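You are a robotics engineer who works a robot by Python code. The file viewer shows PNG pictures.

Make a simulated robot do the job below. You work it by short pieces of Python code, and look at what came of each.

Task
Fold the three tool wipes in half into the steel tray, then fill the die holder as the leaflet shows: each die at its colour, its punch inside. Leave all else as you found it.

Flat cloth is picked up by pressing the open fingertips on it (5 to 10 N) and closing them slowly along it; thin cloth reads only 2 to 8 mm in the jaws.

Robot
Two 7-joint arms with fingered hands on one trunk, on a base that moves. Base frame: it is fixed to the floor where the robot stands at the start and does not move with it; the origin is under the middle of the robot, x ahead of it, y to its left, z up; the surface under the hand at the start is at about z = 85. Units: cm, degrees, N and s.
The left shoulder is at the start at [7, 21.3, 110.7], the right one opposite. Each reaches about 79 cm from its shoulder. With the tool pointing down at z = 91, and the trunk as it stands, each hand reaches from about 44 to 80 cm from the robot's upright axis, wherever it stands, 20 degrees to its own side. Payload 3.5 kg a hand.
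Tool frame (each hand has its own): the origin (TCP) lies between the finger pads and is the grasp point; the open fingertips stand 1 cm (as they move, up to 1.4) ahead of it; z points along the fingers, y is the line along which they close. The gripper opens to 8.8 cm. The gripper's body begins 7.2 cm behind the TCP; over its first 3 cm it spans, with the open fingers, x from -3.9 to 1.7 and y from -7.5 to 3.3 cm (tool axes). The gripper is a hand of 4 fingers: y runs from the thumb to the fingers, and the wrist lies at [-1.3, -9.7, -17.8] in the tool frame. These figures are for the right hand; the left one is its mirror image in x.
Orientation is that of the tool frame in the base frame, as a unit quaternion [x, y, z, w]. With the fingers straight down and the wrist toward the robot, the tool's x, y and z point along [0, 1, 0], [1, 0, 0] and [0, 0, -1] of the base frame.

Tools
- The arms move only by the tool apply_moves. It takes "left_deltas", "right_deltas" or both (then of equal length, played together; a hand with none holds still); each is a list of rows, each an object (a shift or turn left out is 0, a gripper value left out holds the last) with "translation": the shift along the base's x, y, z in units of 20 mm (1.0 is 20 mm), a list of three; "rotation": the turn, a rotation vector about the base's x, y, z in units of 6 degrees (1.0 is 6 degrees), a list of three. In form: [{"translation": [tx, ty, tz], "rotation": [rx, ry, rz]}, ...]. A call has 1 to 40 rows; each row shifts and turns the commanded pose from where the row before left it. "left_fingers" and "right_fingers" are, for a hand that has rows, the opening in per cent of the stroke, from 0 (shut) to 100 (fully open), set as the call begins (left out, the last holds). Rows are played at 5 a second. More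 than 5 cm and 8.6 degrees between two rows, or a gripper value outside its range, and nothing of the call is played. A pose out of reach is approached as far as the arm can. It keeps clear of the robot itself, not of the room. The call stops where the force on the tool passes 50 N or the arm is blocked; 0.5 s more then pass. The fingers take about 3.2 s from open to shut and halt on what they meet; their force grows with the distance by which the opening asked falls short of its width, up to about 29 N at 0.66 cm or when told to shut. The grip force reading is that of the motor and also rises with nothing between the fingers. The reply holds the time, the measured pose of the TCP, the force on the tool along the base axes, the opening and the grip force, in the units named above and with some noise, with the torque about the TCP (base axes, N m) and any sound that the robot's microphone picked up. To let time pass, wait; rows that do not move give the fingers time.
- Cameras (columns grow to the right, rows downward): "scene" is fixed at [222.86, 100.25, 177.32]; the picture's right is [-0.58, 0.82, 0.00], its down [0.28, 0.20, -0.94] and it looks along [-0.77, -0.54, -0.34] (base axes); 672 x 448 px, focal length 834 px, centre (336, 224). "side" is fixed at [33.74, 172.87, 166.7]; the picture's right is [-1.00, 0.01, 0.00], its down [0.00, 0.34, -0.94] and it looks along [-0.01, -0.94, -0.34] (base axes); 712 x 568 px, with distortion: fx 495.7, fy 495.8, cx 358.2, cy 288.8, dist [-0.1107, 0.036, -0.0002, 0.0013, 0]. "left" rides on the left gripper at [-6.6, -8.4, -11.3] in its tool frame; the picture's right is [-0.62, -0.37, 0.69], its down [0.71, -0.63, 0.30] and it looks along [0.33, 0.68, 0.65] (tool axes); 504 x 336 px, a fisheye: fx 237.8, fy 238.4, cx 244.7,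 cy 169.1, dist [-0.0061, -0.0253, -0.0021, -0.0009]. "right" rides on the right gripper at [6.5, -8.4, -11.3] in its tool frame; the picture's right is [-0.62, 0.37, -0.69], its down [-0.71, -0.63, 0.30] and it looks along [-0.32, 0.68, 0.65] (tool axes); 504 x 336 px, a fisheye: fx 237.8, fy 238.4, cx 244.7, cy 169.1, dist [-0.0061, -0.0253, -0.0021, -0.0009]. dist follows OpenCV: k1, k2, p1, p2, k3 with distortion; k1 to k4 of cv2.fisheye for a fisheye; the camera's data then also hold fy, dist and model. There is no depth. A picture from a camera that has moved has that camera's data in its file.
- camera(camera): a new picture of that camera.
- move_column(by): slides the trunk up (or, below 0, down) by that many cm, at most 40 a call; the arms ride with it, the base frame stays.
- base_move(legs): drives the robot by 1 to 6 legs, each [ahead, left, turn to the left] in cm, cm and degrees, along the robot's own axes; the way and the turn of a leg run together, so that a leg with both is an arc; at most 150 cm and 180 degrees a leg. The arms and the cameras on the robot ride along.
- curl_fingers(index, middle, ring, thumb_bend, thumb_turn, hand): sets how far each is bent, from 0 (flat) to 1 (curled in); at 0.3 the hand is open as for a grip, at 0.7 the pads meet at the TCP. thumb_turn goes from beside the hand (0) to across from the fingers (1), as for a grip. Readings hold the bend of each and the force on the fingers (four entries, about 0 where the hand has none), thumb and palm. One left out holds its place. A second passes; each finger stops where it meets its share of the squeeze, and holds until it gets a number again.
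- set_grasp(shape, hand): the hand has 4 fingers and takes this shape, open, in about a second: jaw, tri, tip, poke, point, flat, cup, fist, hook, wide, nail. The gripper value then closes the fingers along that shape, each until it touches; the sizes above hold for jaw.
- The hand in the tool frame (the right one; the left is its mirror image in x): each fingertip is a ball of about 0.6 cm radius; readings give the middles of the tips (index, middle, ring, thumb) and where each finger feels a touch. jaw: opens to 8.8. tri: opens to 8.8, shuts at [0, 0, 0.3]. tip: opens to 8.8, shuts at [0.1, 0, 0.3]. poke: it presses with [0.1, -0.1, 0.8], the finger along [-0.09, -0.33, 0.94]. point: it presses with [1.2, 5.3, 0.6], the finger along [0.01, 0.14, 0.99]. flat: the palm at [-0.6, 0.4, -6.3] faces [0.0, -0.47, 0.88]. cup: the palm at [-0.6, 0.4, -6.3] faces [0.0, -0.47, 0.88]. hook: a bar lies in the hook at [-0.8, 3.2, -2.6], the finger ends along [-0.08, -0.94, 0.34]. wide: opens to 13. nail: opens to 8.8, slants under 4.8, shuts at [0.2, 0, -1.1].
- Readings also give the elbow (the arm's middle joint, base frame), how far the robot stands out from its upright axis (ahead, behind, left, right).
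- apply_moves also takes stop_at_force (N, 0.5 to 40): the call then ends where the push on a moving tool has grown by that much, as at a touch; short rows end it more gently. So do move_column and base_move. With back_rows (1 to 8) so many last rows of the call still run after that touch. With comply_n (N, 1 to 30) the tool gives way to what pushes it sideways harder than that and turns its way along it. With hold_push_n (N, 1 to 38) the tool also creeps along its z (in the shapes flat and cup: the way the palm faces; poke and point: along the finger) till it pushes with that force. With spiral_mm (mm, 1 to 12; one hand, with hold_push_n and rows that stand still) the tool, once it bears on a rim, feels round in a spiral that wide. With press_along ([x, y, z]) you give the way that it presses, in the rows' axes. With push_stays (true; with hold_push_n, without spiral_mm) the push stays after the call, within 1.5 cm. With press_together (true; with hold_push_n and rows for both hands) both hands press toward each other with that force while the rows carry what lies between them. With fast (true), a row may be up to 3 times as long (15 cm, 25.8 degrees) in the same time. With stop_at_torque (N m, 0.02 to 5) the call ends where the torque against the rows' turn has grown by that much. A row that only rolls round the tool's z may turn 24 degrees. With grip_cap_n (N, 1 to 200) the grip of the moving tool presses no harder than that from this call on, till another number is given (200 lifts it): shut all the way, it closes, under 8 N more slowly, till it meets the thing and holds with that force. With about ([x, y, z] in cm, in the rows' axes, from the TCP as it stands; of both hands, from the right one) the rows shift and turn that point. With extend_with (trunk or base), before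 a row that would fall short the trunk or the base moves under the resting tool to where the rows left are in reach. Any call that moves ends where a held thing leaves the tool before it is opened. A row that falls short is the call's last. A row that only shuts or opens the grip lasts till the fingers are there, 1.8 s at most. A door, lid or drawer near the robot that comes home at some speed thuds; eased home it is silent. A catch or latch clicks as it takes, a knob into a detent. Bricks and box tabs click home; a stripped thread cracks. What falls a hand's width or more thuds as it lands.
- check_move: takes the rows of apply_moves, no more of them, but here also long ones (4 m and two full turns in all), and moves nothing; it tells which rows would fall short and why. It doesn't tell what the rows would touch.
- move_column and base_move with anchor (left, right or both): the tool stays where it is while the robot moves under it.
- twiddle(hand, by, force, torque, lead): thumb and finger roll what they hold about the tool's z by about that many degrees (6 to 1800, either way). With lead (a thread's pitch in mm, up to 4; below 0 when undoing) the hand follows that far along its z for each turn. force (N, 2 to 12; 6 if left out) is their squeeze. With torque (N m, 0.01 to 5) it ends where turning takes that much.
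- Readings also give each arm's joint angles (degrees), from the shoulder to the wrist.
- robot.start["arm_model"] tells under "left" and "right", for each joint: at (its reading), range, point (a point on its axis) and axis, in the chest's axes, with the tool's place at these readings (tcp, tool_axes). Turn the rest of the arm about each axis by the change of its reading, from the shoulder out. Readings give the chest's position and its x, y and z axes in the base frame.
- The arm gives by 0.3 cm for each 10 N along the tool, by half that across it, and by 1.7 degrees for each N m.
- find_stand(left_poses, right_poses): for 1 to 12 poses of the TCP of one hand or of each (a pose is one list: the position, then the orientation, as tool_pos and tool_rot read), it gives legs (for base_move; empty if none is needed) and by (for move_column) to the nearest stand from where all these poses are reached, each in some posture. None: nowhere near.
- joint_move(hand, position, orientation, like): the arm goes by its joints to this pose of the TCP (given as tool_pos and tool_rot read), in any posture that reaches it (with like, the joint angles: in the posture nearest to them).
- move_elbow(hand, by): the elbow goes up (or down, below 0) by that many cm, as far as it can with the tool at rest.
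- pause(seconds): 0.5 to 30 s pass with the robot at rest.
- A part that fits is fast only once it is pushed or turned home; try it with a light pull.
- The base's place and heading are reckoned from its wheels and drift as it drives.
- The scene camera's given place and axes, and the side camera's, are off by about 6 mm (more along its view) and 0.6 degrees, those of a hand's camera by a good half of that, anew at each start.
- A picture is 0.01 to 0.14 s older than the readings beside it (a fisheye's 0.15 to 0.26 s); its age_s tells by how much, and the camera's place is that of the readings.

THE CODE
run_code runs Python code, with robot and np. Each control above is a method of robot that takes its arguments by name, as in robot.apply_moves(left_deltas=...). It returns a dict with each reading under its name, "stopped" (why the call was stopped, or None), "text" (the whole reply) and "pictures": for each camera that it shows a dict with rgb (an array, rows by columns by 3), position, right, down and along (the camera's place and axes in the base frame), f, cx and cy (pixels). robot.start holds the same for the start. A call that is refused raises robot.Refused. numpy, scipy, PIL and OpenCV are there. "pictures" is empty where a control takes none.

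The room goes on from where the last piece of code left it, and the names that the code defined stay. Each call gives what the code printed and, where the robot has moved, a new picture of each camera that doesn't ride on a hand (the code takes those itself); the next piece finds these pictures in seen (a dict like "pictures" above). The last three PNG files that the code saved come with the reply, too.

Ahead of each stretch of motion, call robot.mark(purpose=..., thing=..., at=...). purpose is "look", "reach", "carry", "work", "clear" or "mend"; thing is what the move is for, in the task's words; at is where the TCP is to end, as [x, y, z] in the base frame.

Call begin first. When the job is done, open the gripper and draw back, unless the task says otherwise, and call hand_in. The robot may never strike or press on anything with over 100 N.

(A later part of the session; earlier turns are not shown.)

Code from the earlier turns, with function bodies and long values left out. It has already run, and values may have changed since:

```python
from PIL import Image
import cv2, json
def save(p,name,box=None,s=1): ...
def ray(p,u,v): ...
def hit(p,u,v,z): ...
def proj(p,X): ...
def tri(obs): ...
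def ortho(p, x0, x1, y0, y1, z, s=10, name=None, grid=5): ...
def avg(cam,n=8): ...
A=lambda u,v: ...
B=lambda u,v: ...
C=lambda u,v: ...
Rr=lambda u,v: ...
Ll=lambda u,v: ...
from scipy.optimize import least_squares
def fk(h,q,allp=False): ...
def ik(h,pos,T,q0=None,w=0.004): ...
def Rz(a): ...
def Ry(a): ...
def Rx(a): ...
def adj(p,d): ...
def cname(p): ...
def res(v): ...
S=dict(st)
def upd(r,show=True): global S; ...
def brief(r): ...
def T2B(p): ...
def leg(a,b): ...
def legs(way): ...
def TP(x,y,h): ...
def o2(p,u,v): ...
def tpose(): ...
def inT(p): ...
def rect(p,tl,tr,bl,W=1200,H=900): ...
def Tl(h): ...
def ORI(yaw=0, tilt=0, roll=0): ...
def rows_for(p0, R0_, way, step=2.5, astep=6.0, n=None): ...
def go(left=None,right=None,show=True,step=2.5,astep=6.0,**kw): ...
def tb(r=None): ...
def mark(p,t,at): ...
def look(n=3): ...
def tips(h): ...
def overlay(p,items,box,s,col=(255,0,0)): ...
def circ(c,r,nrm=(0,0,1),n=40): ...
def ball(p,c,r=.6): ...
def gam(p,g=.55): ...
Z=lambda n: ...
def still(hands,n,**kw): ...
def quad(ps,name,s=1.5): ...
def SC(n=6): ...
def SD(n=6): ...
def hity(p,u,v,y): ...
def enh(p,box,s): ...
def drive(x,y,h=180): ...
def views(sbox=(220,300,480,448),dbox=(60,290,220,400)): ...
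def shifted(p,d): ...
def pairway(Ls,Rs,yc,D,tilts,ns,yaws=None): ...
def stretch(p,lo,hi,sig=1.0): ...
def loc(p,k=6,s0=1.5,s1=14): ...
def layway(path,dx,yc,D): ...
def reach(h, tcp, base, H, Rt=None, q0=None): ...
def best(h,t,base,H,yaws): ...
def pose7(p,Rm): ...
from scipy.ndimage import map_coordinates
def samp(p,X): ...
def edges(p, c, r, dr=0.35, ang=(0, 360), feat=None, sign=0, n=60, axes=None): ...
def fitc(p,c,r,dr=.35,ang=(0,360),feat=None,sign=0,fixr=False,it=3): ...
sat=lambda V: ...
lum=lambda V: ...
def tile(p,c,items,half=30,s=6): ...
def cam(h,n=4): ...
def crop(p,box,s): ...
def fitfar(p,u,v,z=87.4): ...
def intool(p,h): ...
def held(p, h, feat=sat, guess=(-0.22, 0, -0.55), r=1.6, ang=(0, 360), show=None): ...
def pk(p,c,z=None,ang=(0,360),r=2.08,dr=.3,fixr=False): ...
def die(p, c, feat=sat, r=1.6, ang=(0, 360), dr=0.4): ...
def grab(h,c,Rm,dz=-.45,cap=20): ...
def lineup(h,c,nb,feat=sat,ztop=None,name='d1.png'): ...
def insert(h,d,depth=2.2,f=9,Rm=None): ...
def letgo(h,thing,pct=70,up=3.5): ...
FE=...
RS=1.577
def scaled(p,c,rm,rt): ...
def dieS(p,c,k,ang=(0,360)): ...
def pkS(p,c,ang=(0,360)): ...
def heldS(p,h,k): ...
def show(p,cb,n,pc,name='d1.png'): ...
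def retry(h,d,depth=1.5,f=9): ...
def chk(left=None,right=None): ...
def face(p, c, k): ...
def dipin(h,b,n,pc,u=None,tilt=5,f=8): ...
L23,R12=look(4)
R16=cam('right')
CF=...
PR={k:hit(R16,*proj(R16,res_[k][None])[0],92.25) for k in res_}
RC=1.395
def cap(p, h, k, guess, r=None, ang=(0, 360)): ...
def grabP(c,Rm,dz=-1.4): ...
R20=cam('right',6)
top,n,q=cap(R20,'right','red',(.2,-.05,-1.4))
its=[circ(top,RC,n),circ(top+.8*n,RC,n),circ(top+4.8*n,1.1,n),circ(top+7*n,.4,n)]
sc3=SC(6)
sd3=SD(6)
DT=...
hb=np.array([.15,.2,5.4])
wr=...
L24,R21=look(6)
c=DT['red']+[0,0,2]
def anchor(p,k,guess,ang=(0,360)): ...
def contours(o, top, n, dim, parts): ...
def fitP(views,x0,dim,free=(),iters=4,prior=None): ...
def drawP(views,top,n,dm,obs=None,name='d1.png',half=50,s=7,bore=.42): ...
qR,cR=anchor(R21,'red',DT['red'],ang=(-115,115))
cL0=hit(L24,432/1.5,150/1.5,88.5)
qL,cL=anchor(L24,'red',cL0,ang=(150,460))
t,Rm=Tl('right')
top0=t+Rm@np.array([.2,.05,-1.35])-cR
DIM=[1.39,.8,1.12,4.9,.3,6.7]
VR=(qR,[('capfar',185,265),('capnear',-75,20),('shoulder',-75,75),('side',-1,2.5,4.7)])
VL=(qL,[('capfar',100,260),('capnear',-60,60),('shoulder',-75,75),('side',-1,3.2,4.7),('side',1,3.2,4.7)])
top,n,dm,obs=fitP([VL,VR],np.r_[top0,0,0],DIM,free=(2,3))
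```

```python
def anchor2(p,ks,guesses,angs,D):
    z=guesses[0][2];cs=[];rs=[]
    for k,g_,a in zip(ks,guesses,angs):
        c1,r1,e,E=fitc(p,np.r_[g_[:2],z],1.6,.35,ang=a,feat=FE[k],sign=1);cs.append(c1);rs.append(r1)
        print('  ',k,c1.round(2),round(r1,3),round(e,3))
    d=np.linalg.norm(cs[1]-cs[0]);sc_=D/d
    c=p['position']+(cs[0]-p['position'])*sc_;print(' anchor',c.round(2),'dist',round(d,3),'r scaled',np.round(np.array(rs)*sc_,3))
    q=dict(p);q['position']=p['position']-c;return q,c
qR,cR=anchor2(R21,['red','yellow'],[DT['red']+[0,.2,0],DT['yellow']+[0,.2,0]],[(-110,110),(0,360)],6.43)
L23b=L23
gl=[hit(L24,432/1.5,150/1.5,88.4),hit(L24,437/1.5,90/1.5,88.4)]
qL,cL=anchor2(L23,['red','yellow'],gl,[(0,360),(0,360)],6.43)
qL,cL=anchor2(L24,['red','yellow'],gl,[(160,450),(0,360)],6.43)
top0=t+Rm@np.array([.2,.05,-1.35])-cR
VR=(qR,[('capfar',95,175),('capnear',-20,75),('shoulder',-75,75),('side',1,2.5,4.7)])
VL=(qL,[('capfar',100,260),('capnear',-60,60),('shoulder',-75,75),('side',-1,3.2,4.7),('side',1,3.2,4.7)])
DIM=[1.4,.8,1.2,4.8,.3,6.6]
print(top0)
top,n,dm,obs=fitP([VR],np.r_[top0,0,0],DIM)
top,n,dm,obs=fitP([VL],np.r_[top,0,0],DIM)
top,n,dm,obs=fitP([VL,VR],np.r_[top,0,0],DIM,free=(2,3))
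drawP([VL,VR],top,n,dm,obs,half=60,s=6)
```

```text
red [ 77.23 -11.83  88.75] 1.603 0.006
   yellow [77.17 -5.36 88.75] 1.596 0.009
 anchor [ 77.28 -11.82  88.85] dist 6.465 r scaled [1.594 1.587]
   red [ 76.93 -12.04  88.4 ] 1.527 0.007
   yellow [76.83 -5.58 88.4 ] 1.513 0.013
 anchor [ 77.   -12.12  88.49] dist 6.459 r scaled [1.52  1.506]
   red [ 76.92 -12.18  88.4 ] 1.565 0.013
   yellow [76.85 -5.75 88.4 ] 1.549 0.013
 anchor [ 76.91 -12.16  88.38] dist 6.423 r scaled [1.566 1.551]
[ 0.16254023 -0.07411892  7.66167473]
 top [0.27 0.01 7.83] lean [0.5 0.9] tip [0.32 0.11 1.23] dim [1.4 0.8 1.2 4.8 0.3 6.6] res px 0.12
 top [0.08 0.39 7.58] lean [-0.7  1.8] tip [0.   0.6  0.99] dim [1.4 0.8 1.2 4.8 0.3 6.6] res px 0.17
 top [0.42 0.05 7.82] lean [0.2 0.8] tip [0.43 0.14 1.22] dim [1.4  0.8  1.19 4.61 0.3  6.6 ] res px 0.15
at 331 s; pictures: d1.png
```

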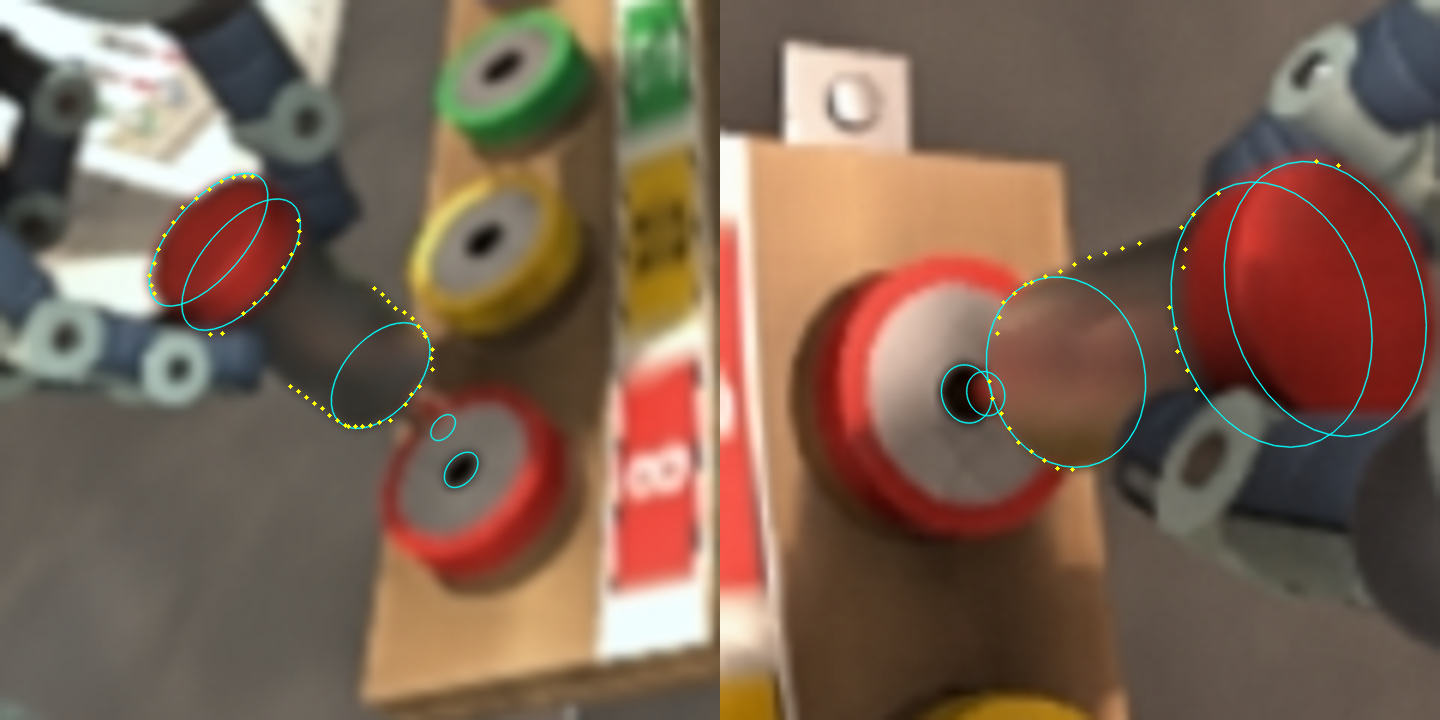

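```python
t,Rm=Tl('right');d=np.array([-.41,-.12,-.95])
r=go(right=[(t+d,Rm,2),(t+d,Rm,2)])
L25,R22=look(8)
qR,cR=anchor2(R22,['red','yellow'],[cR,cR+[-.05,6.43,0]],[(-100,100),(0,360)],6.43)
qL,cL=anchor2(L25,['red','yellow'],gl,[(180,440),(0,360)],6.43)
VR=(qR,VR[1]);VL=(qL,VL[1]);DIM=[1.4,.8,1.2,4.6,.32,6.4]
top,n,dm,obs=fitP([VL,VR],np.r_[top+d,n[:2]],DIM)
drawP([VL,VR],top,n,dm,obs,half=60,s=6)
Image.fromarray(np.hstack([tile(q,[0,0,.7],[],22,16) for q in(qL,qR)])).save('cmp.png')
```

```text
t 332.4 stopped None base (array([121.4,   8.2]), 179.7) chest z 116.11
  left [ 82.08 -27.01  95.97] [  0.2   0.  -44.9] F [-0.1 -0.7 -0.3] gap 6.12 grip 0.1 ff [0.0, 0.0, 0.1, 0.0, 0.0, 0.0]
  right [ 76.93 -11.85  94.2 ] [ 0.3  0.  48.3] F [ 0.4  0.1 -1.7] gap 1.82 grip 7.7 ff [4.4, 3.4, 0.1, 0.1, 6.9, 0.0]
   ['left_mean force: [-0.38, -0.54, -0.26]', 'right_mean force: [-0.08, -0.03, -2.19]', 'right_touch: [[0.57, 1.22, 0.09], [-0.62, 1.18, 0.11], -, [-0.14, -1.29, -0.09]]', "right joints allow a turn about the tool's z of: [20.0, -80.0]"]
   red [ 77.32 -11.85  88.85] 1.599 0.004
   yellow [77.26 -5.43 88.85] 1.591 0.007
 anchor [ 77.31 -11.85  88.83] dist 6.425 r scaled [1.6   1.592]
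   red [ 76.94 -12.16  88.4 ] 1.565 0.006
   yellow [76.86 -5.72 88.4 ] 1.55 0.016
 anchor [ 76.97 -12.18  88.43] dist 6.44 r scaled [1.563 1.548]
 top [-0.16 -0.04  6.96] lean [3.9 1. ] tip [0.27 0.08 0.57] dim [1.4  0.8  1.2  4.6  0.32 6.4 ] res px 0.23
at 332 s; pictures: scene, side, d1.png, cmp.png
```

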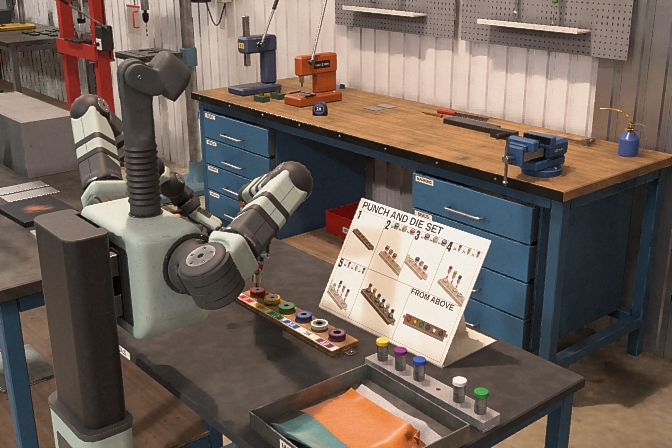

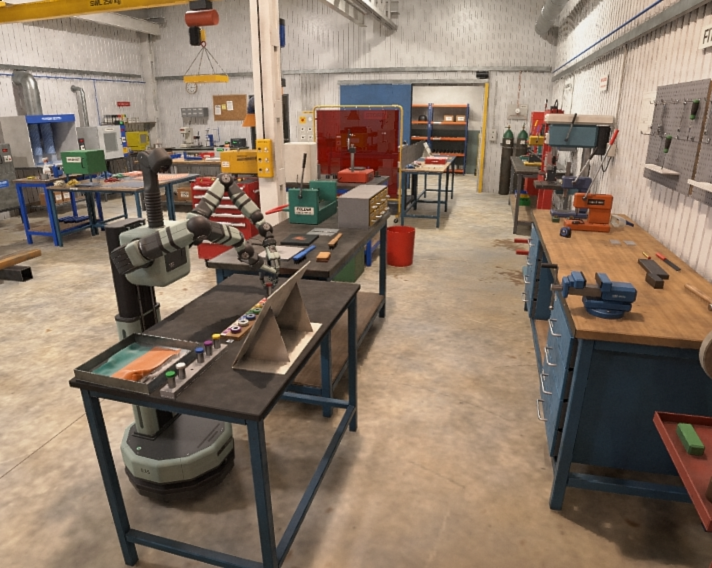

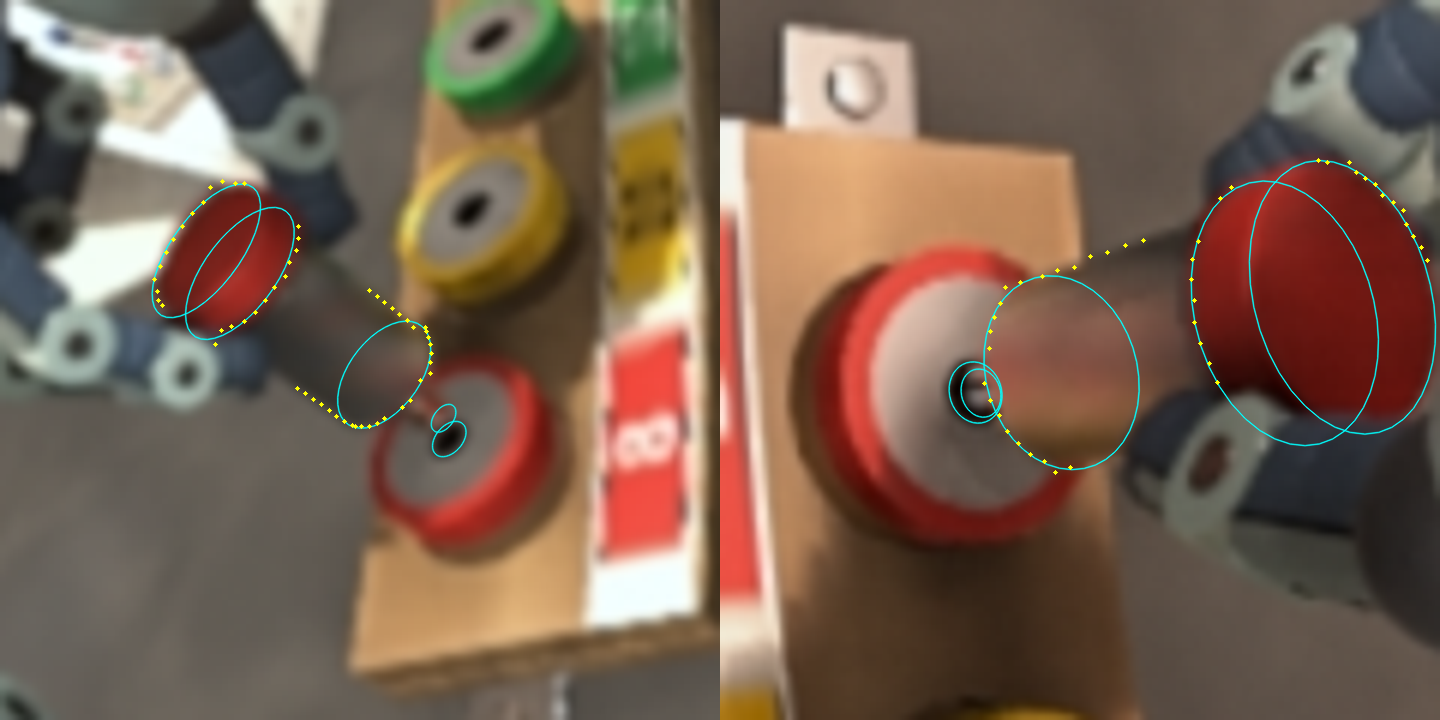

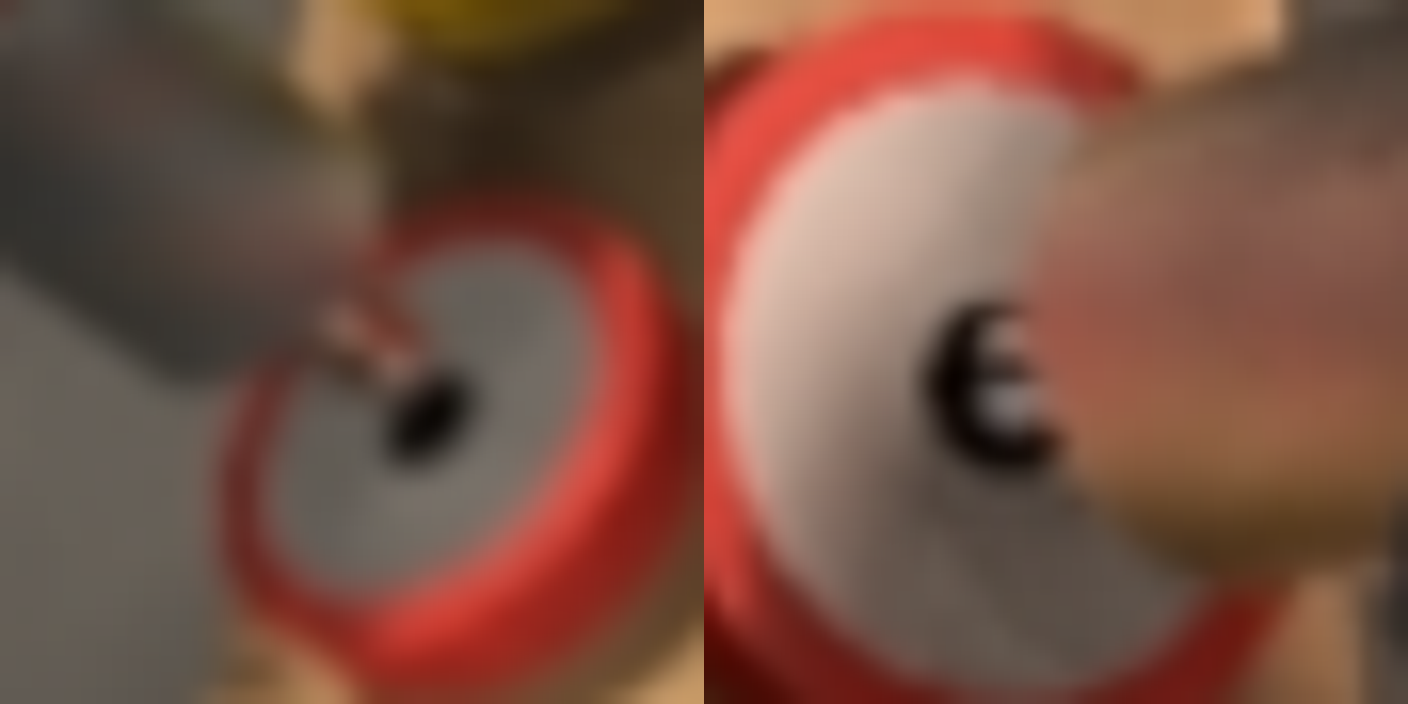

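```python
t,Rm=Tl('right');d=np.array([-.19,-.04,0])
r=go(right=[(t+d,Rm,2),(t+d+[0,0,-1],Rm,5),(t+d+[0,0,-2.9],Rm,6)],stop_at_force=3)
print('sank',(t-Tl('right')[0]).round(2))
L26,R23=look(6)
Image.fromarray(np.hstack([tile(L26,cL+[0,0,2.5],[],45,8),tile(R23,cR+[0,0,2.5],[],45,8)])).save('d1.png')
```

```text
t 335.6 stopped stopped in row 13 (right hand): the force on the tool changed by as much as was asked; the commanded pose now lies on the row's line, as far along as the tool got base (array([121.4,   8.2]), 179.7) chest z 116.11
  left [ 82.05 -27.02  95.95] [  0.2   0.  -44.9] F [-0.2 -0.5 -0.2] gap 6.12 grip 0.0 ff [0.0, 0.1, 0.0, 0.0, 0.1, 0.0]
  right [ 76.69 -11.93  91.74] [ 0.4 -0.  48.3] F [ 0.2 -0.  -1.7] gap 1.92 grip 7.9 ff [4.3, 3.6, 0.1, 0.1, 7.0, 0.0]
   ['right_touch: [[0.59, 1.1, 0.22], [-0.53, 0.96, 0.16], -, [-0.06, -1.18, 0.05]]', "right joints allow a turn about the tool's z of: [20.0, -70.0]", "stopped in row 13 (right hand): the force on the tool changed by as much as was asked; the commanded pose now lies on the row's line, as far along as the tool got"]
sank [0.24 0.07 2.46]
at 336 s; pictures: scene, side, d1.png
```

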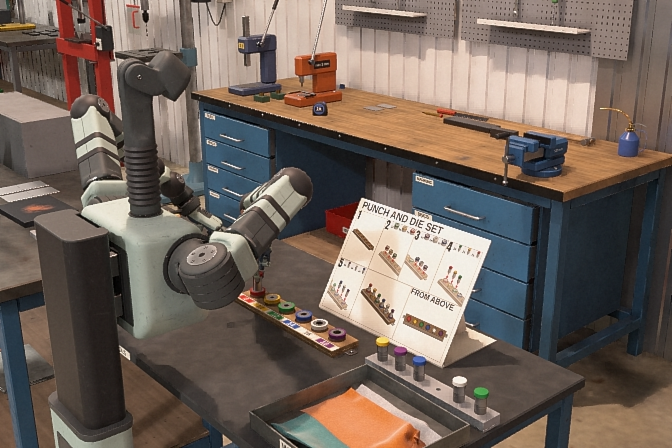

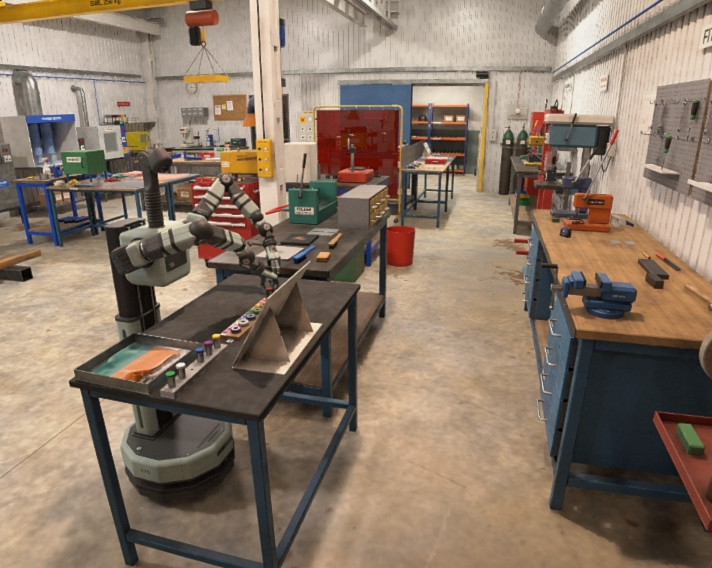

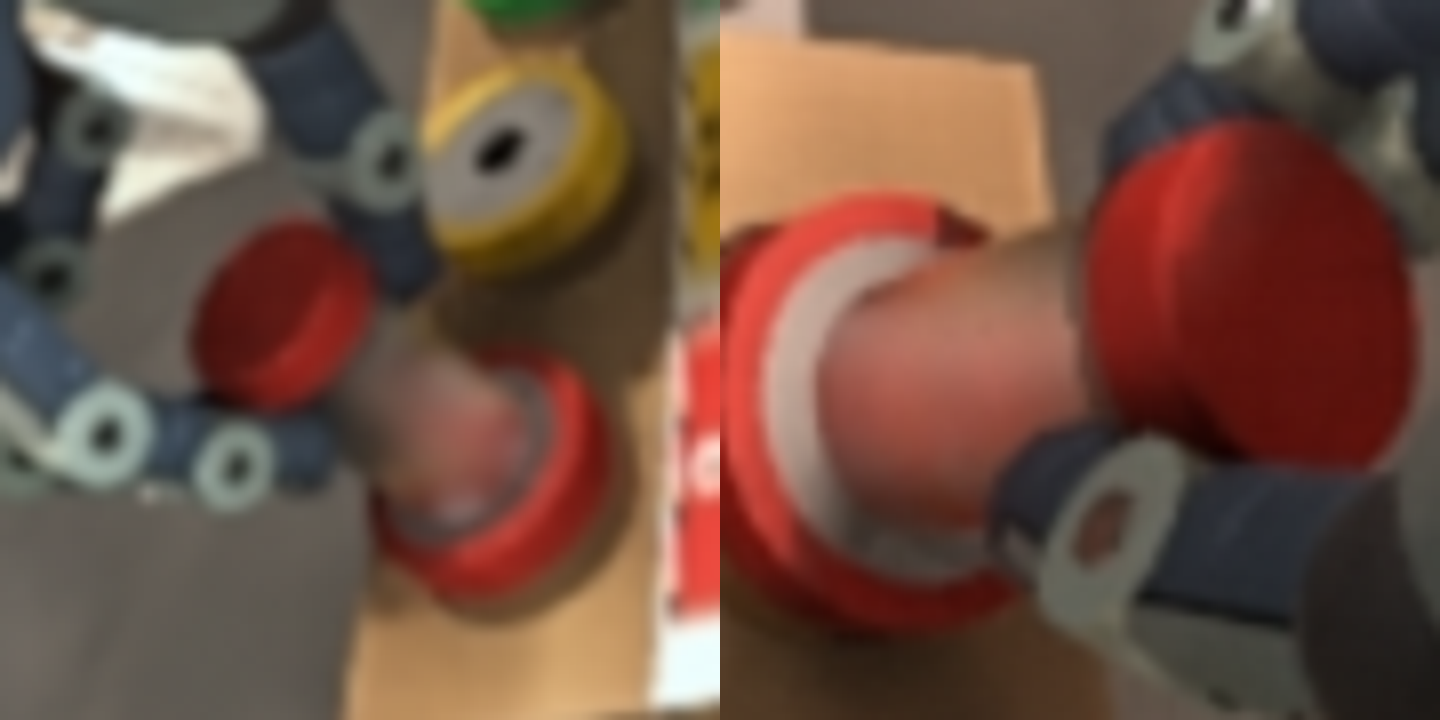

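```python
t,Rm=Tl('right')
mark('clear','red punch',t+[0,0,4.5])
r=go(right=[(t,Rm,1),(t+[0,0,4.3],Rm,2),(t+[0,0,4.3],Rm,1)],right_fingers=52)
L27,R24=look(8)
qR,cR=anchor2(R24,['red','yellow'],[cR,cR+[-.05,6.43,0]],[(-95,95),(0,360)],6.43)
qL,cL=anchor2(L27,['red','yellow'],gl,[(230,400),(0,360)],6.43)
VR=(qR,[('capfar',95,265),('capnear',-75,75),('shoulder',-75,75),('side',1,2.5,4.5),('side',-1,2.5,4.5)])
VL=(qL,[('capfar',100,260),('capnear',-60,60),('shoulder',-75,75),('side',-1,2,4.5),('side',1,2,4.5)])
pr=lambda x:np.array([x[3]*300,x[4]*300,(x[2]-x[-1])*50])
top,n,dm,obs=fitP([VR],np.r_[0,0,4.65,0,0],DIM,free=(0,1,2,3),prior=pr)
top,n,dm,obs=fitP([VL,VR],np.r_[top,0,0],dm,free=(0,1,2,3),prior=pr)
drawP([VL,VR],top,n,dm,obs,half=60,s=6)
```

```text
t 338.1 stopped None base (array([121.4,   8.2]), 179.7) chest z 116.11
  left [ 82.03 -27.02  95.96] [  0.2   0.  -44.9] F [-0.1 -0.5 -0.3] gap 6.12 grip 0.1 ff [0.1, 0.0, 0.0, 0.0, 0.0, 0.1]
  right [ 76.7  -11.89  96.09] [ 0.3  0.  48.3] F [-0.   0.1 -0.3] gap 4.49 grip 0.0 ff [0.1, 0.0, 0.0, 0.0, 0.0, 0.0]
   ["right joints allow a turn about the tool's z of: [20.0, -80.0]"]
   red [ 77.25 -11.87  88.83] 1.6 0.01
   yellow [77.19 -5.46 88.83] 1.586 0.006
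 anchor [ 77.22 -11.87  88.77] dist 6.408 r scaled [1.606 1.592]
   red [ 76.89 -12.21  88.4 ] 1.573 0.007
   yellow [76.8  -5.81 88.4 ] 1.54 0.009
 anchor [ 76.82 -12.14  88.31] dist 6.401 r scaled [1.58  1.547]
 top [-0.03  0.04  4.6 ] lean [-0.  0.] tip [-0.03  0.05 -1.8 ] dim [1.4  0.67 1.2  4.6  0.32 6.4 ] res px 0.1
 top [-0.06  0.04  4.55] lean [0. 0.] tip [-0.06  0.04 -1.85] dim [1.4  0.73 1.21 4.55 0.32 6.4 ] res px 0.1
at 338 s; pictures: scene, side, d1.png
```

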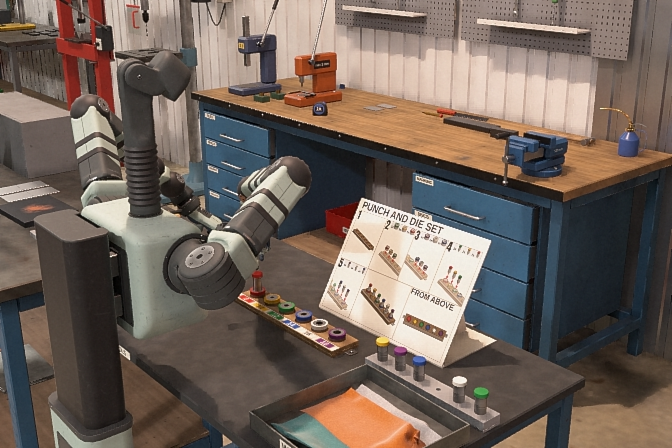

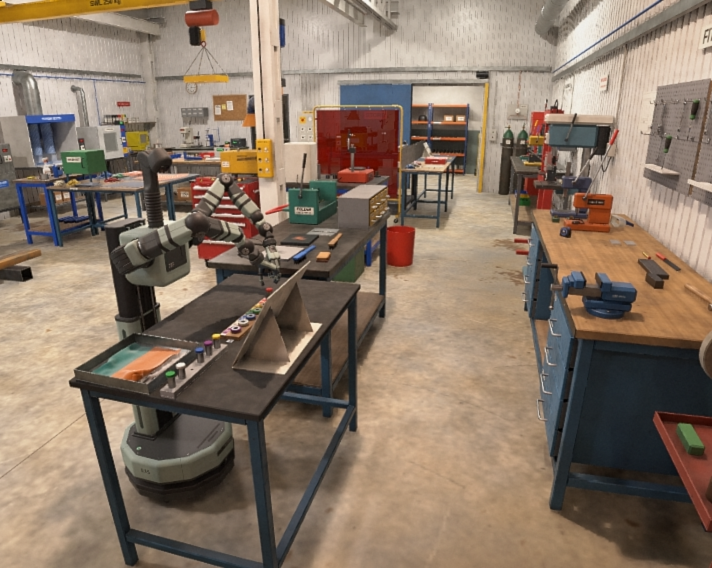

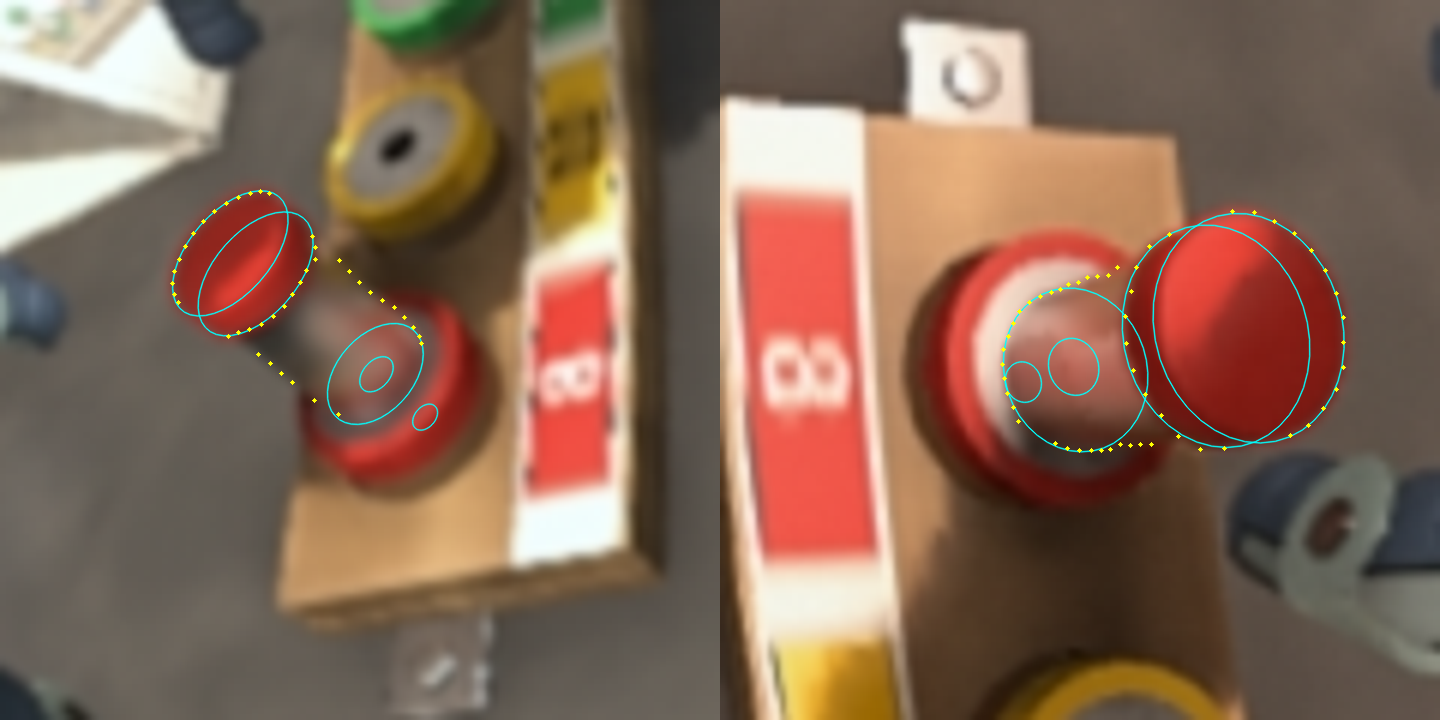

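```python
DIM=[1.4,.7,1.2,4.6,.31,6.4]
pR=[('capfar',95,190),('capnear',-20,75),('shoulder',-60,80),('side',1,2.3,4.5)]
for p,g0 in((R21,[.3,0,7.8]),(R22,[-.1,-.05,6.9])):
    q_,c_=anchor2(p,['red','yellow'],[cR,cR+[-.05,6.43,0]],[(-100,100),(0,360)],6.43)
    fitP([(q_,pR)],np.r_[g0,.03,0],DIM)
def hoverP(k,via,yaw=0):
    mark('reach',k+' punch',PR[k]-[0,0,1.5])
    wr=via+[(PR[k]+[0,0,2.6],ORI(yaw),2),(PR[k]+[0,0,2.6],ORI(yaw),1)]
    assert chk(right=wr)
    r=go(right=wr)
    p=cam('right');c1,r1,e,E=fitc(p,PR[k],1.39,.45,feat=CF[k],sign=-1,ang=(0,360));cs=scaled(p,c1,r1,1.4)
    print('cap',c1.round(2),round(r1,3),round(e,3),'by size',cs.round(2))
    Image.fromarray(tile(p,c1-[0,0,1.5],[circ(c1,r1),circ(c1-[0,0,.7],r1),circ(c1-[0,0,4.6],1.2)],70,5)).save('d1.png')
    return p,c1,cs,e
R25,c1,cs,e=hoverP('yellow',[(np.array([77,-6,97]),ORI(44),2),(PR['yellow']+[0,-4,4.3],ORI(7),11)],yaw=5)
```

```text
red [ 77.24 -11.83  88.77] 1.602 0.006
   yellow [77.19 -5.37 88.77] 1.594 0.009
 anchor [ 77.28 -11.82  88.85] dist 6.459 r scaled [1.595 1.587]
 top [0.52 0.07 8.03] lean [0.3 1. ] tip [0.55 0.19 1.64] dim [1.4  0.7  1.2  4.6  0.31 6.4 ] res px 0.16
   red [ 77.27 -11.86  88.77] 1.606 0.004
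   yellow [77.22 -5.41 88.77] 1.599 0.007
 anchor [ 77.31 -11.85  88.84] dist 6.455 r scaled [1.6   1.592]
 top [-0.    0.    7.08] lean [2.1 0.6] tip [0.24 0.07 0.68] dim [1.4  0.7  1.2  4.6  0.31 6.4 ] res px 0.21
['every row is in reach']
t 342.2 stopped None base (array([121.4,   8.2]), 179.7) chest z 116.13
  left [ 82.07 -26.93  96.01] [  0.1   0.1 -44.9] F [ 0.1 -0.7 -0.2] gap 6.12 grip 0.0 ff [0.1, 0.0, 0.1, 0.1, 0.0, 0.0]
  right [76.54 34.4  94.75] [-0.   0.3  4.9] F [-0.2 -0.1  0. ] gap 4.49 grip 0.1 ff [0.0, 0.1, 0.0, 0.0, 0.0, 0.0]
   ["right joints allow a turn about the tool's z of: [240.0, -200.0]"]
cap [76.73 34.58 92.25] 1.578 0.057 by size [77.72 33.91 93.81]
at 342 s; pictures: scene, side, d1.png
```

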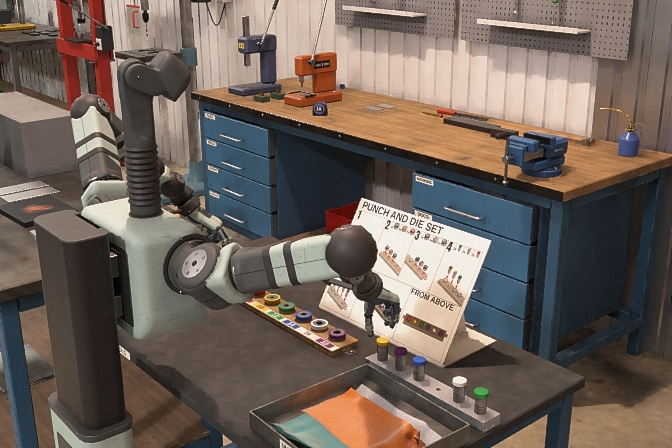

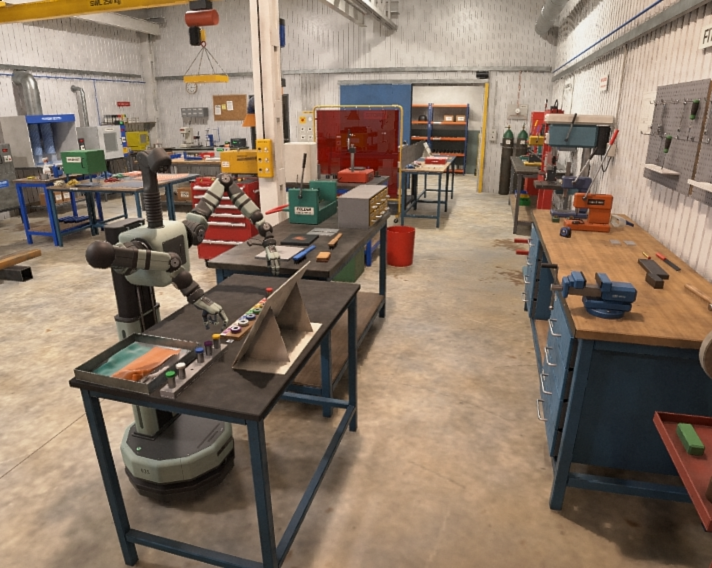

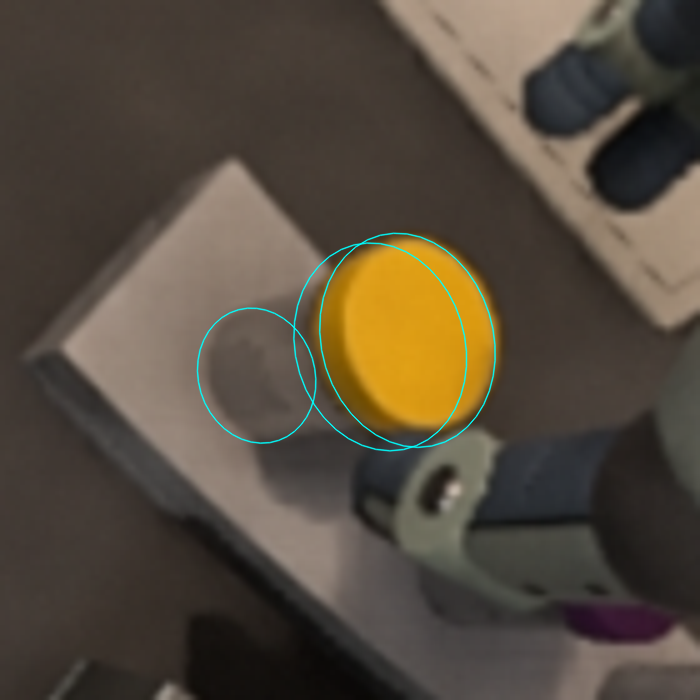

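```python
pS=[('capfar',95,265),('capnear',-60,75),('shoulder',-70,75),('side',1,2.5,4.5)]
def standing(p,g0):
    pr=lambda x:np.array([x[3]*300,x[4]*300])
    top,n,dm,obs=fitP([(p,pS)],np.r_[g0,0,0],DIM,prior=pr,iters=3)
    top,n,dm,obs=fitP([(p,pS)],np.r_[top,0,0],DIM,prior=pr)
    drawP([(p,pS)],top,n,dm,obs,half=60,s=5,name='cmp.png');return top
print('red before:');standing(R16,PR['red'])
cy=standing(R25,[76.55,34.7,92.25])
assert abs(cy[2]-92.25)<.35 and np.linalg.norm(cy[:2]-[76.55,34.6])<.5
def grabP(c,Rm,dz=-1.5):
    r=go(right=[(np.array(c)+[0,0,dz]-Rm@np.array([.15,-.08,0]),Rm,3)],stop_at_force=6)
    if r['stopped']:return r
    r=still(['right'],5,right_fingers=0,grip_cap_n=8);print(np.round(S['right_fingertips'],2))
    return r
r=grabP(cy,ORI(5))
R26=cam('right');q=intool(R26,'right')
top,n,_=cap(R26,'right','yellow',(.15,-.08,-1.5))
Image.fromarray(tile(q,top+2*n,[circ(top,RC,n)],60,6)).save('d1.png')
```

```text
red before:
 top [76.5  51.27 92.42] lean [-0. -0.] tip [76.5  51.27 86.02] dim [1.4  0.7  1.2  4.6  0.31 6.4 ] res px 0.2
 top [76.5  51.26 92.43] lean [-0. -0.] tip [76.5  51.26 86.03] dim [1.4  0.7  1.2  4.6  0.31 6.4 ] res px 0.2
 top [76.6  34.63 92.37] lean [0. 0.] tip [76.6  34.63 85.97] dim [1.4  0.7  1.2  4.6  0.31 6.4 ] res px 0.12
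 top [76.59 34.63 92.37] lean [0. 0.] tip [76.6  34.63 85.97] dim [1.4  0.7  1.2  4.6  0.31 6.4 ] res px 0.17
t 344.2 stopped None base (array([121.4,   8.2]), 179.7) chest z 116.13
  left [ 82.07 -26.93  96.01] [  0.1   0.1 -44.9] F [ 0.1 -0.7 -0.1] gap 6.12 grip 0.0 ff [0.0, 0.1, 0.0, 0.0, 0.0, 0.0]
  right [76.4  34.79 90.97] [-0.1 -0.1  4.9] F [ 0.1 -0.2 -0.3] gap 4.49 grip 0.1 ff [0.1, 0.0, 0.1, 0.1, 0.0, 0.0]
   ["right joints allow a turn about the tool's z of: [240.0, -200.0]"]
t 346.8 stopped None base (array([121.4,   8.2]), 179.7) chest z 116.13
  left [ 82.05 -26.92  96.01] [  0.1   0.1 -44.9] F [-0.  -0.6 -0.2] gap 6.12 grip 0.1 ff [0.0, 0.1, 0.0, 0.0, 0.0, 0.0]
  right [76.46 34.78 90.89] [-0.1 -0.1  5. ] F [-0.3 -0.2  0. ] gap 1.92 grip 6.6 ff [1.8, 3.8, 0.0, 0.0, 4.7, 0.0]
   ['left_mean force: [-0.11, -0.65, -0.16]', 'right_mean force: [-0.16, -0.16, -0.03]', 'right_touch: [[0.43, 0.94, 0.05], [-0.61, 1.19, 0.2], -, [-0.08, -1.29, -0.11]]', "right joints allow a turn about the tool's z of: [240.0, -200.0]"]
[[ 0.7   1.16  0.32]
 [-0.71  1.66  0.35]
 [-2.14 -0.51 -5.4 ]
 [ 0.04 -1.54  0.27]]
cap [-0.93  1.07 -0.23] tilt [-10.3   0.3] res 0.034 16
at 347 s; pictures: scene, side, cmp.png, d1.png
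```

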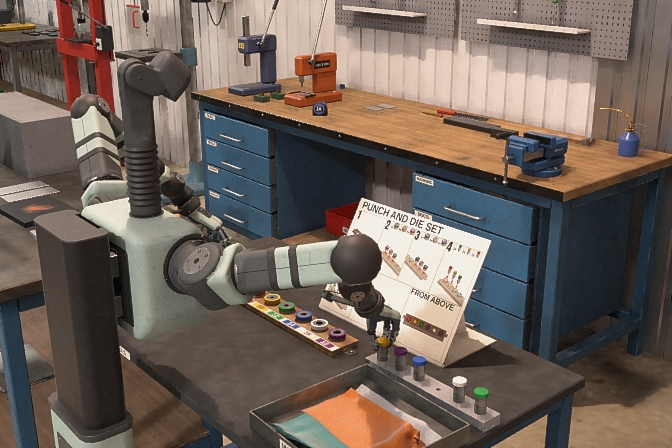

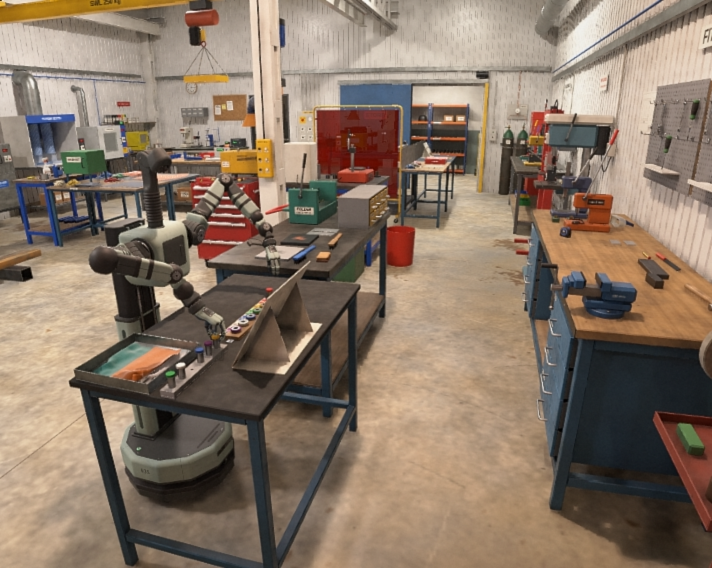

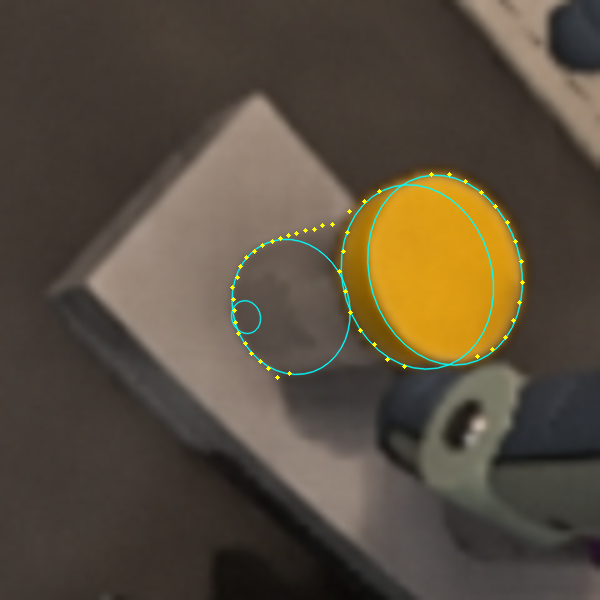

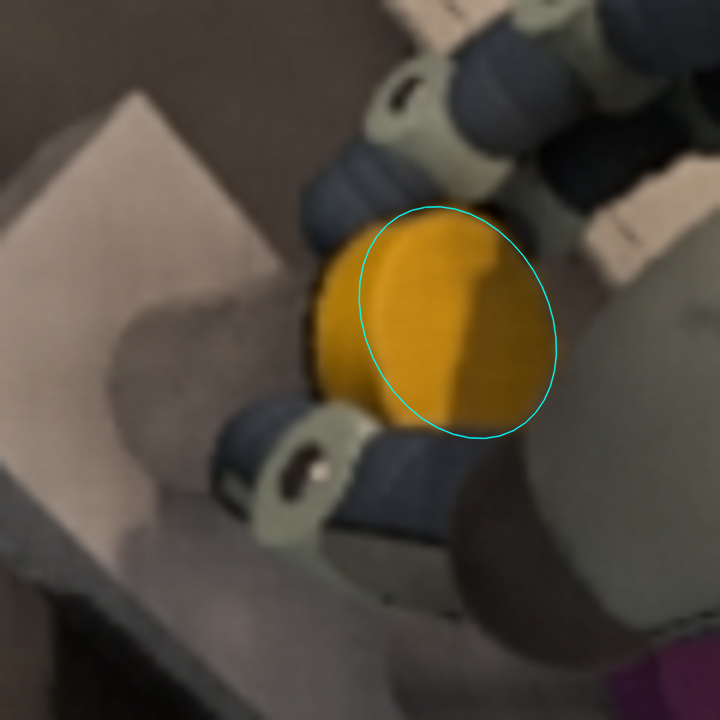

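```python
def heldP(p,g0=None,name='d1.png'):
    t,Rm=Tl('right')
    best=None
    for dx in(-.3,.15):
        g_=t+Rm@np.array([dx,-.08,-1.45]) if g0 is None else g0
        import io,contextlib
        with contextlib.redirect_stdout(io.StringIO()):
            top,n,dm,obs=fitP([(p,pR)],np.r_[g_,0,0],DIM,iters=2)
            top,n,dm,obs=fitP([(p,pR)],np.r_[top,n[:2]],DIM)
        X,_=contours(p['position'],top,n,dm,pR);e=np.abs(((proj(p,X)-obs[0][0])*obs[0][1]).sum(1));sc_=(obs[0][2]*(e<.5)).sum()
        if best is None or sc_>best[0]:best=(sc_,top,n,dm,obs)
    sc_,top,n,dm,obs=best
    drawP([(p,pR)],top,n,dm,obs,half=65,s=6,name=name)
    print('score',round(sc_,1),'top in tool',(Rm.T@(top-t)).round(2),'at fingers',(Rm.T@(top+1.6*n-t)).round(2),'tip in tool',(Rm.T@(top+6.4*n-t)).round(2),'lean',np.degrees(n[:2]).round(1),'top',top.round(2))
    return top,n
top,n=heldP(R26)
```

```text
score 44.4 top in tool [-0.16 -0.34 -1.67] at fingers [-0.08 -0.32 -0.08] tip in tool [ 0.17 -0.27  4.72] lean [-0.3 -3.1] top [76.78 34.97 92.56]
at 347 s; pictures: d1.png
```

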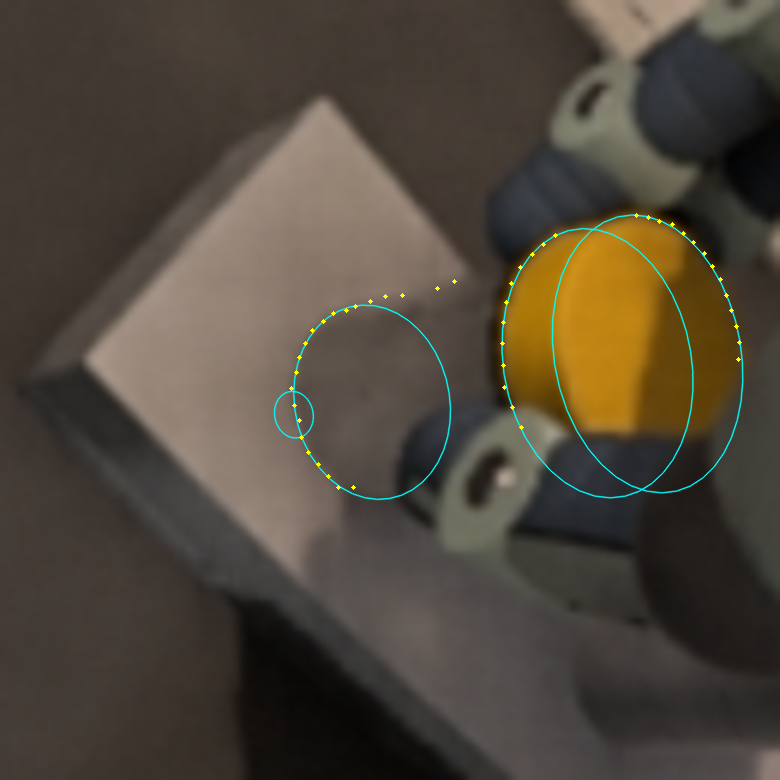

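```python
t,Rm=Tl('right')
mark('carry','yellow punch',[77,-5.6,92])
r=go(right=[(t+[0,0,1.1],Rm,3),(t+[0,0,1.1],Rm,2)])
print(np.round(S['right_fingertips'],2))
R27=cam('right');top,n=heldP(R27)
```

```text
t 347.9 stopped None base (array([121.4,   8.2]), 179.7) chest z 116.13
  left [ 82.04 -26.91  96.  ] [  0.1   0.1 -44.9] F [-0.  -0.6 -0.2] gap 6.12 grip 0.1 ff [0.0, 0.1, 0.0, 0.1, 0.0, 0.0]
  right [76.46 34.73 92.08] [-0.1 -0.1  5. ] F [-0.7  0.  -2.1] gap 1.82 grip 7.6 ff [2.4, 5.0, 0.0, 0.0, 6.2, 0.0]
   ['left_mean force: [-0.15, -0.61, -0.17]', 'right_mean force: [-0.68, 0.15, -2.15]', 'right_touch: [[0.38, 0.9, 0.1], [-0.7, 1.22, 0.32], -, [-0.23, -1.18, -0.03]]', "right joints allow a turn about the tool's z of: [240.0, -200.0]"]
[[ 0.7   1.16  0.32]
 [-0.82  1.59  0.42]
 [-2.09 -0.53 -5.48]
 [ 0.04 -1.54  0.27]]
score 40.7 top in tool [-0.23 -0.35 -1.72] at fingers [-0.14 -0.33 -0.12] tip in tool [ 0.13 -0.27  4.67] lean [-0.3 -3.3] top [76.78 34.99 93.8 ]
at 348 s; pictures: scene, side, d1.png
```

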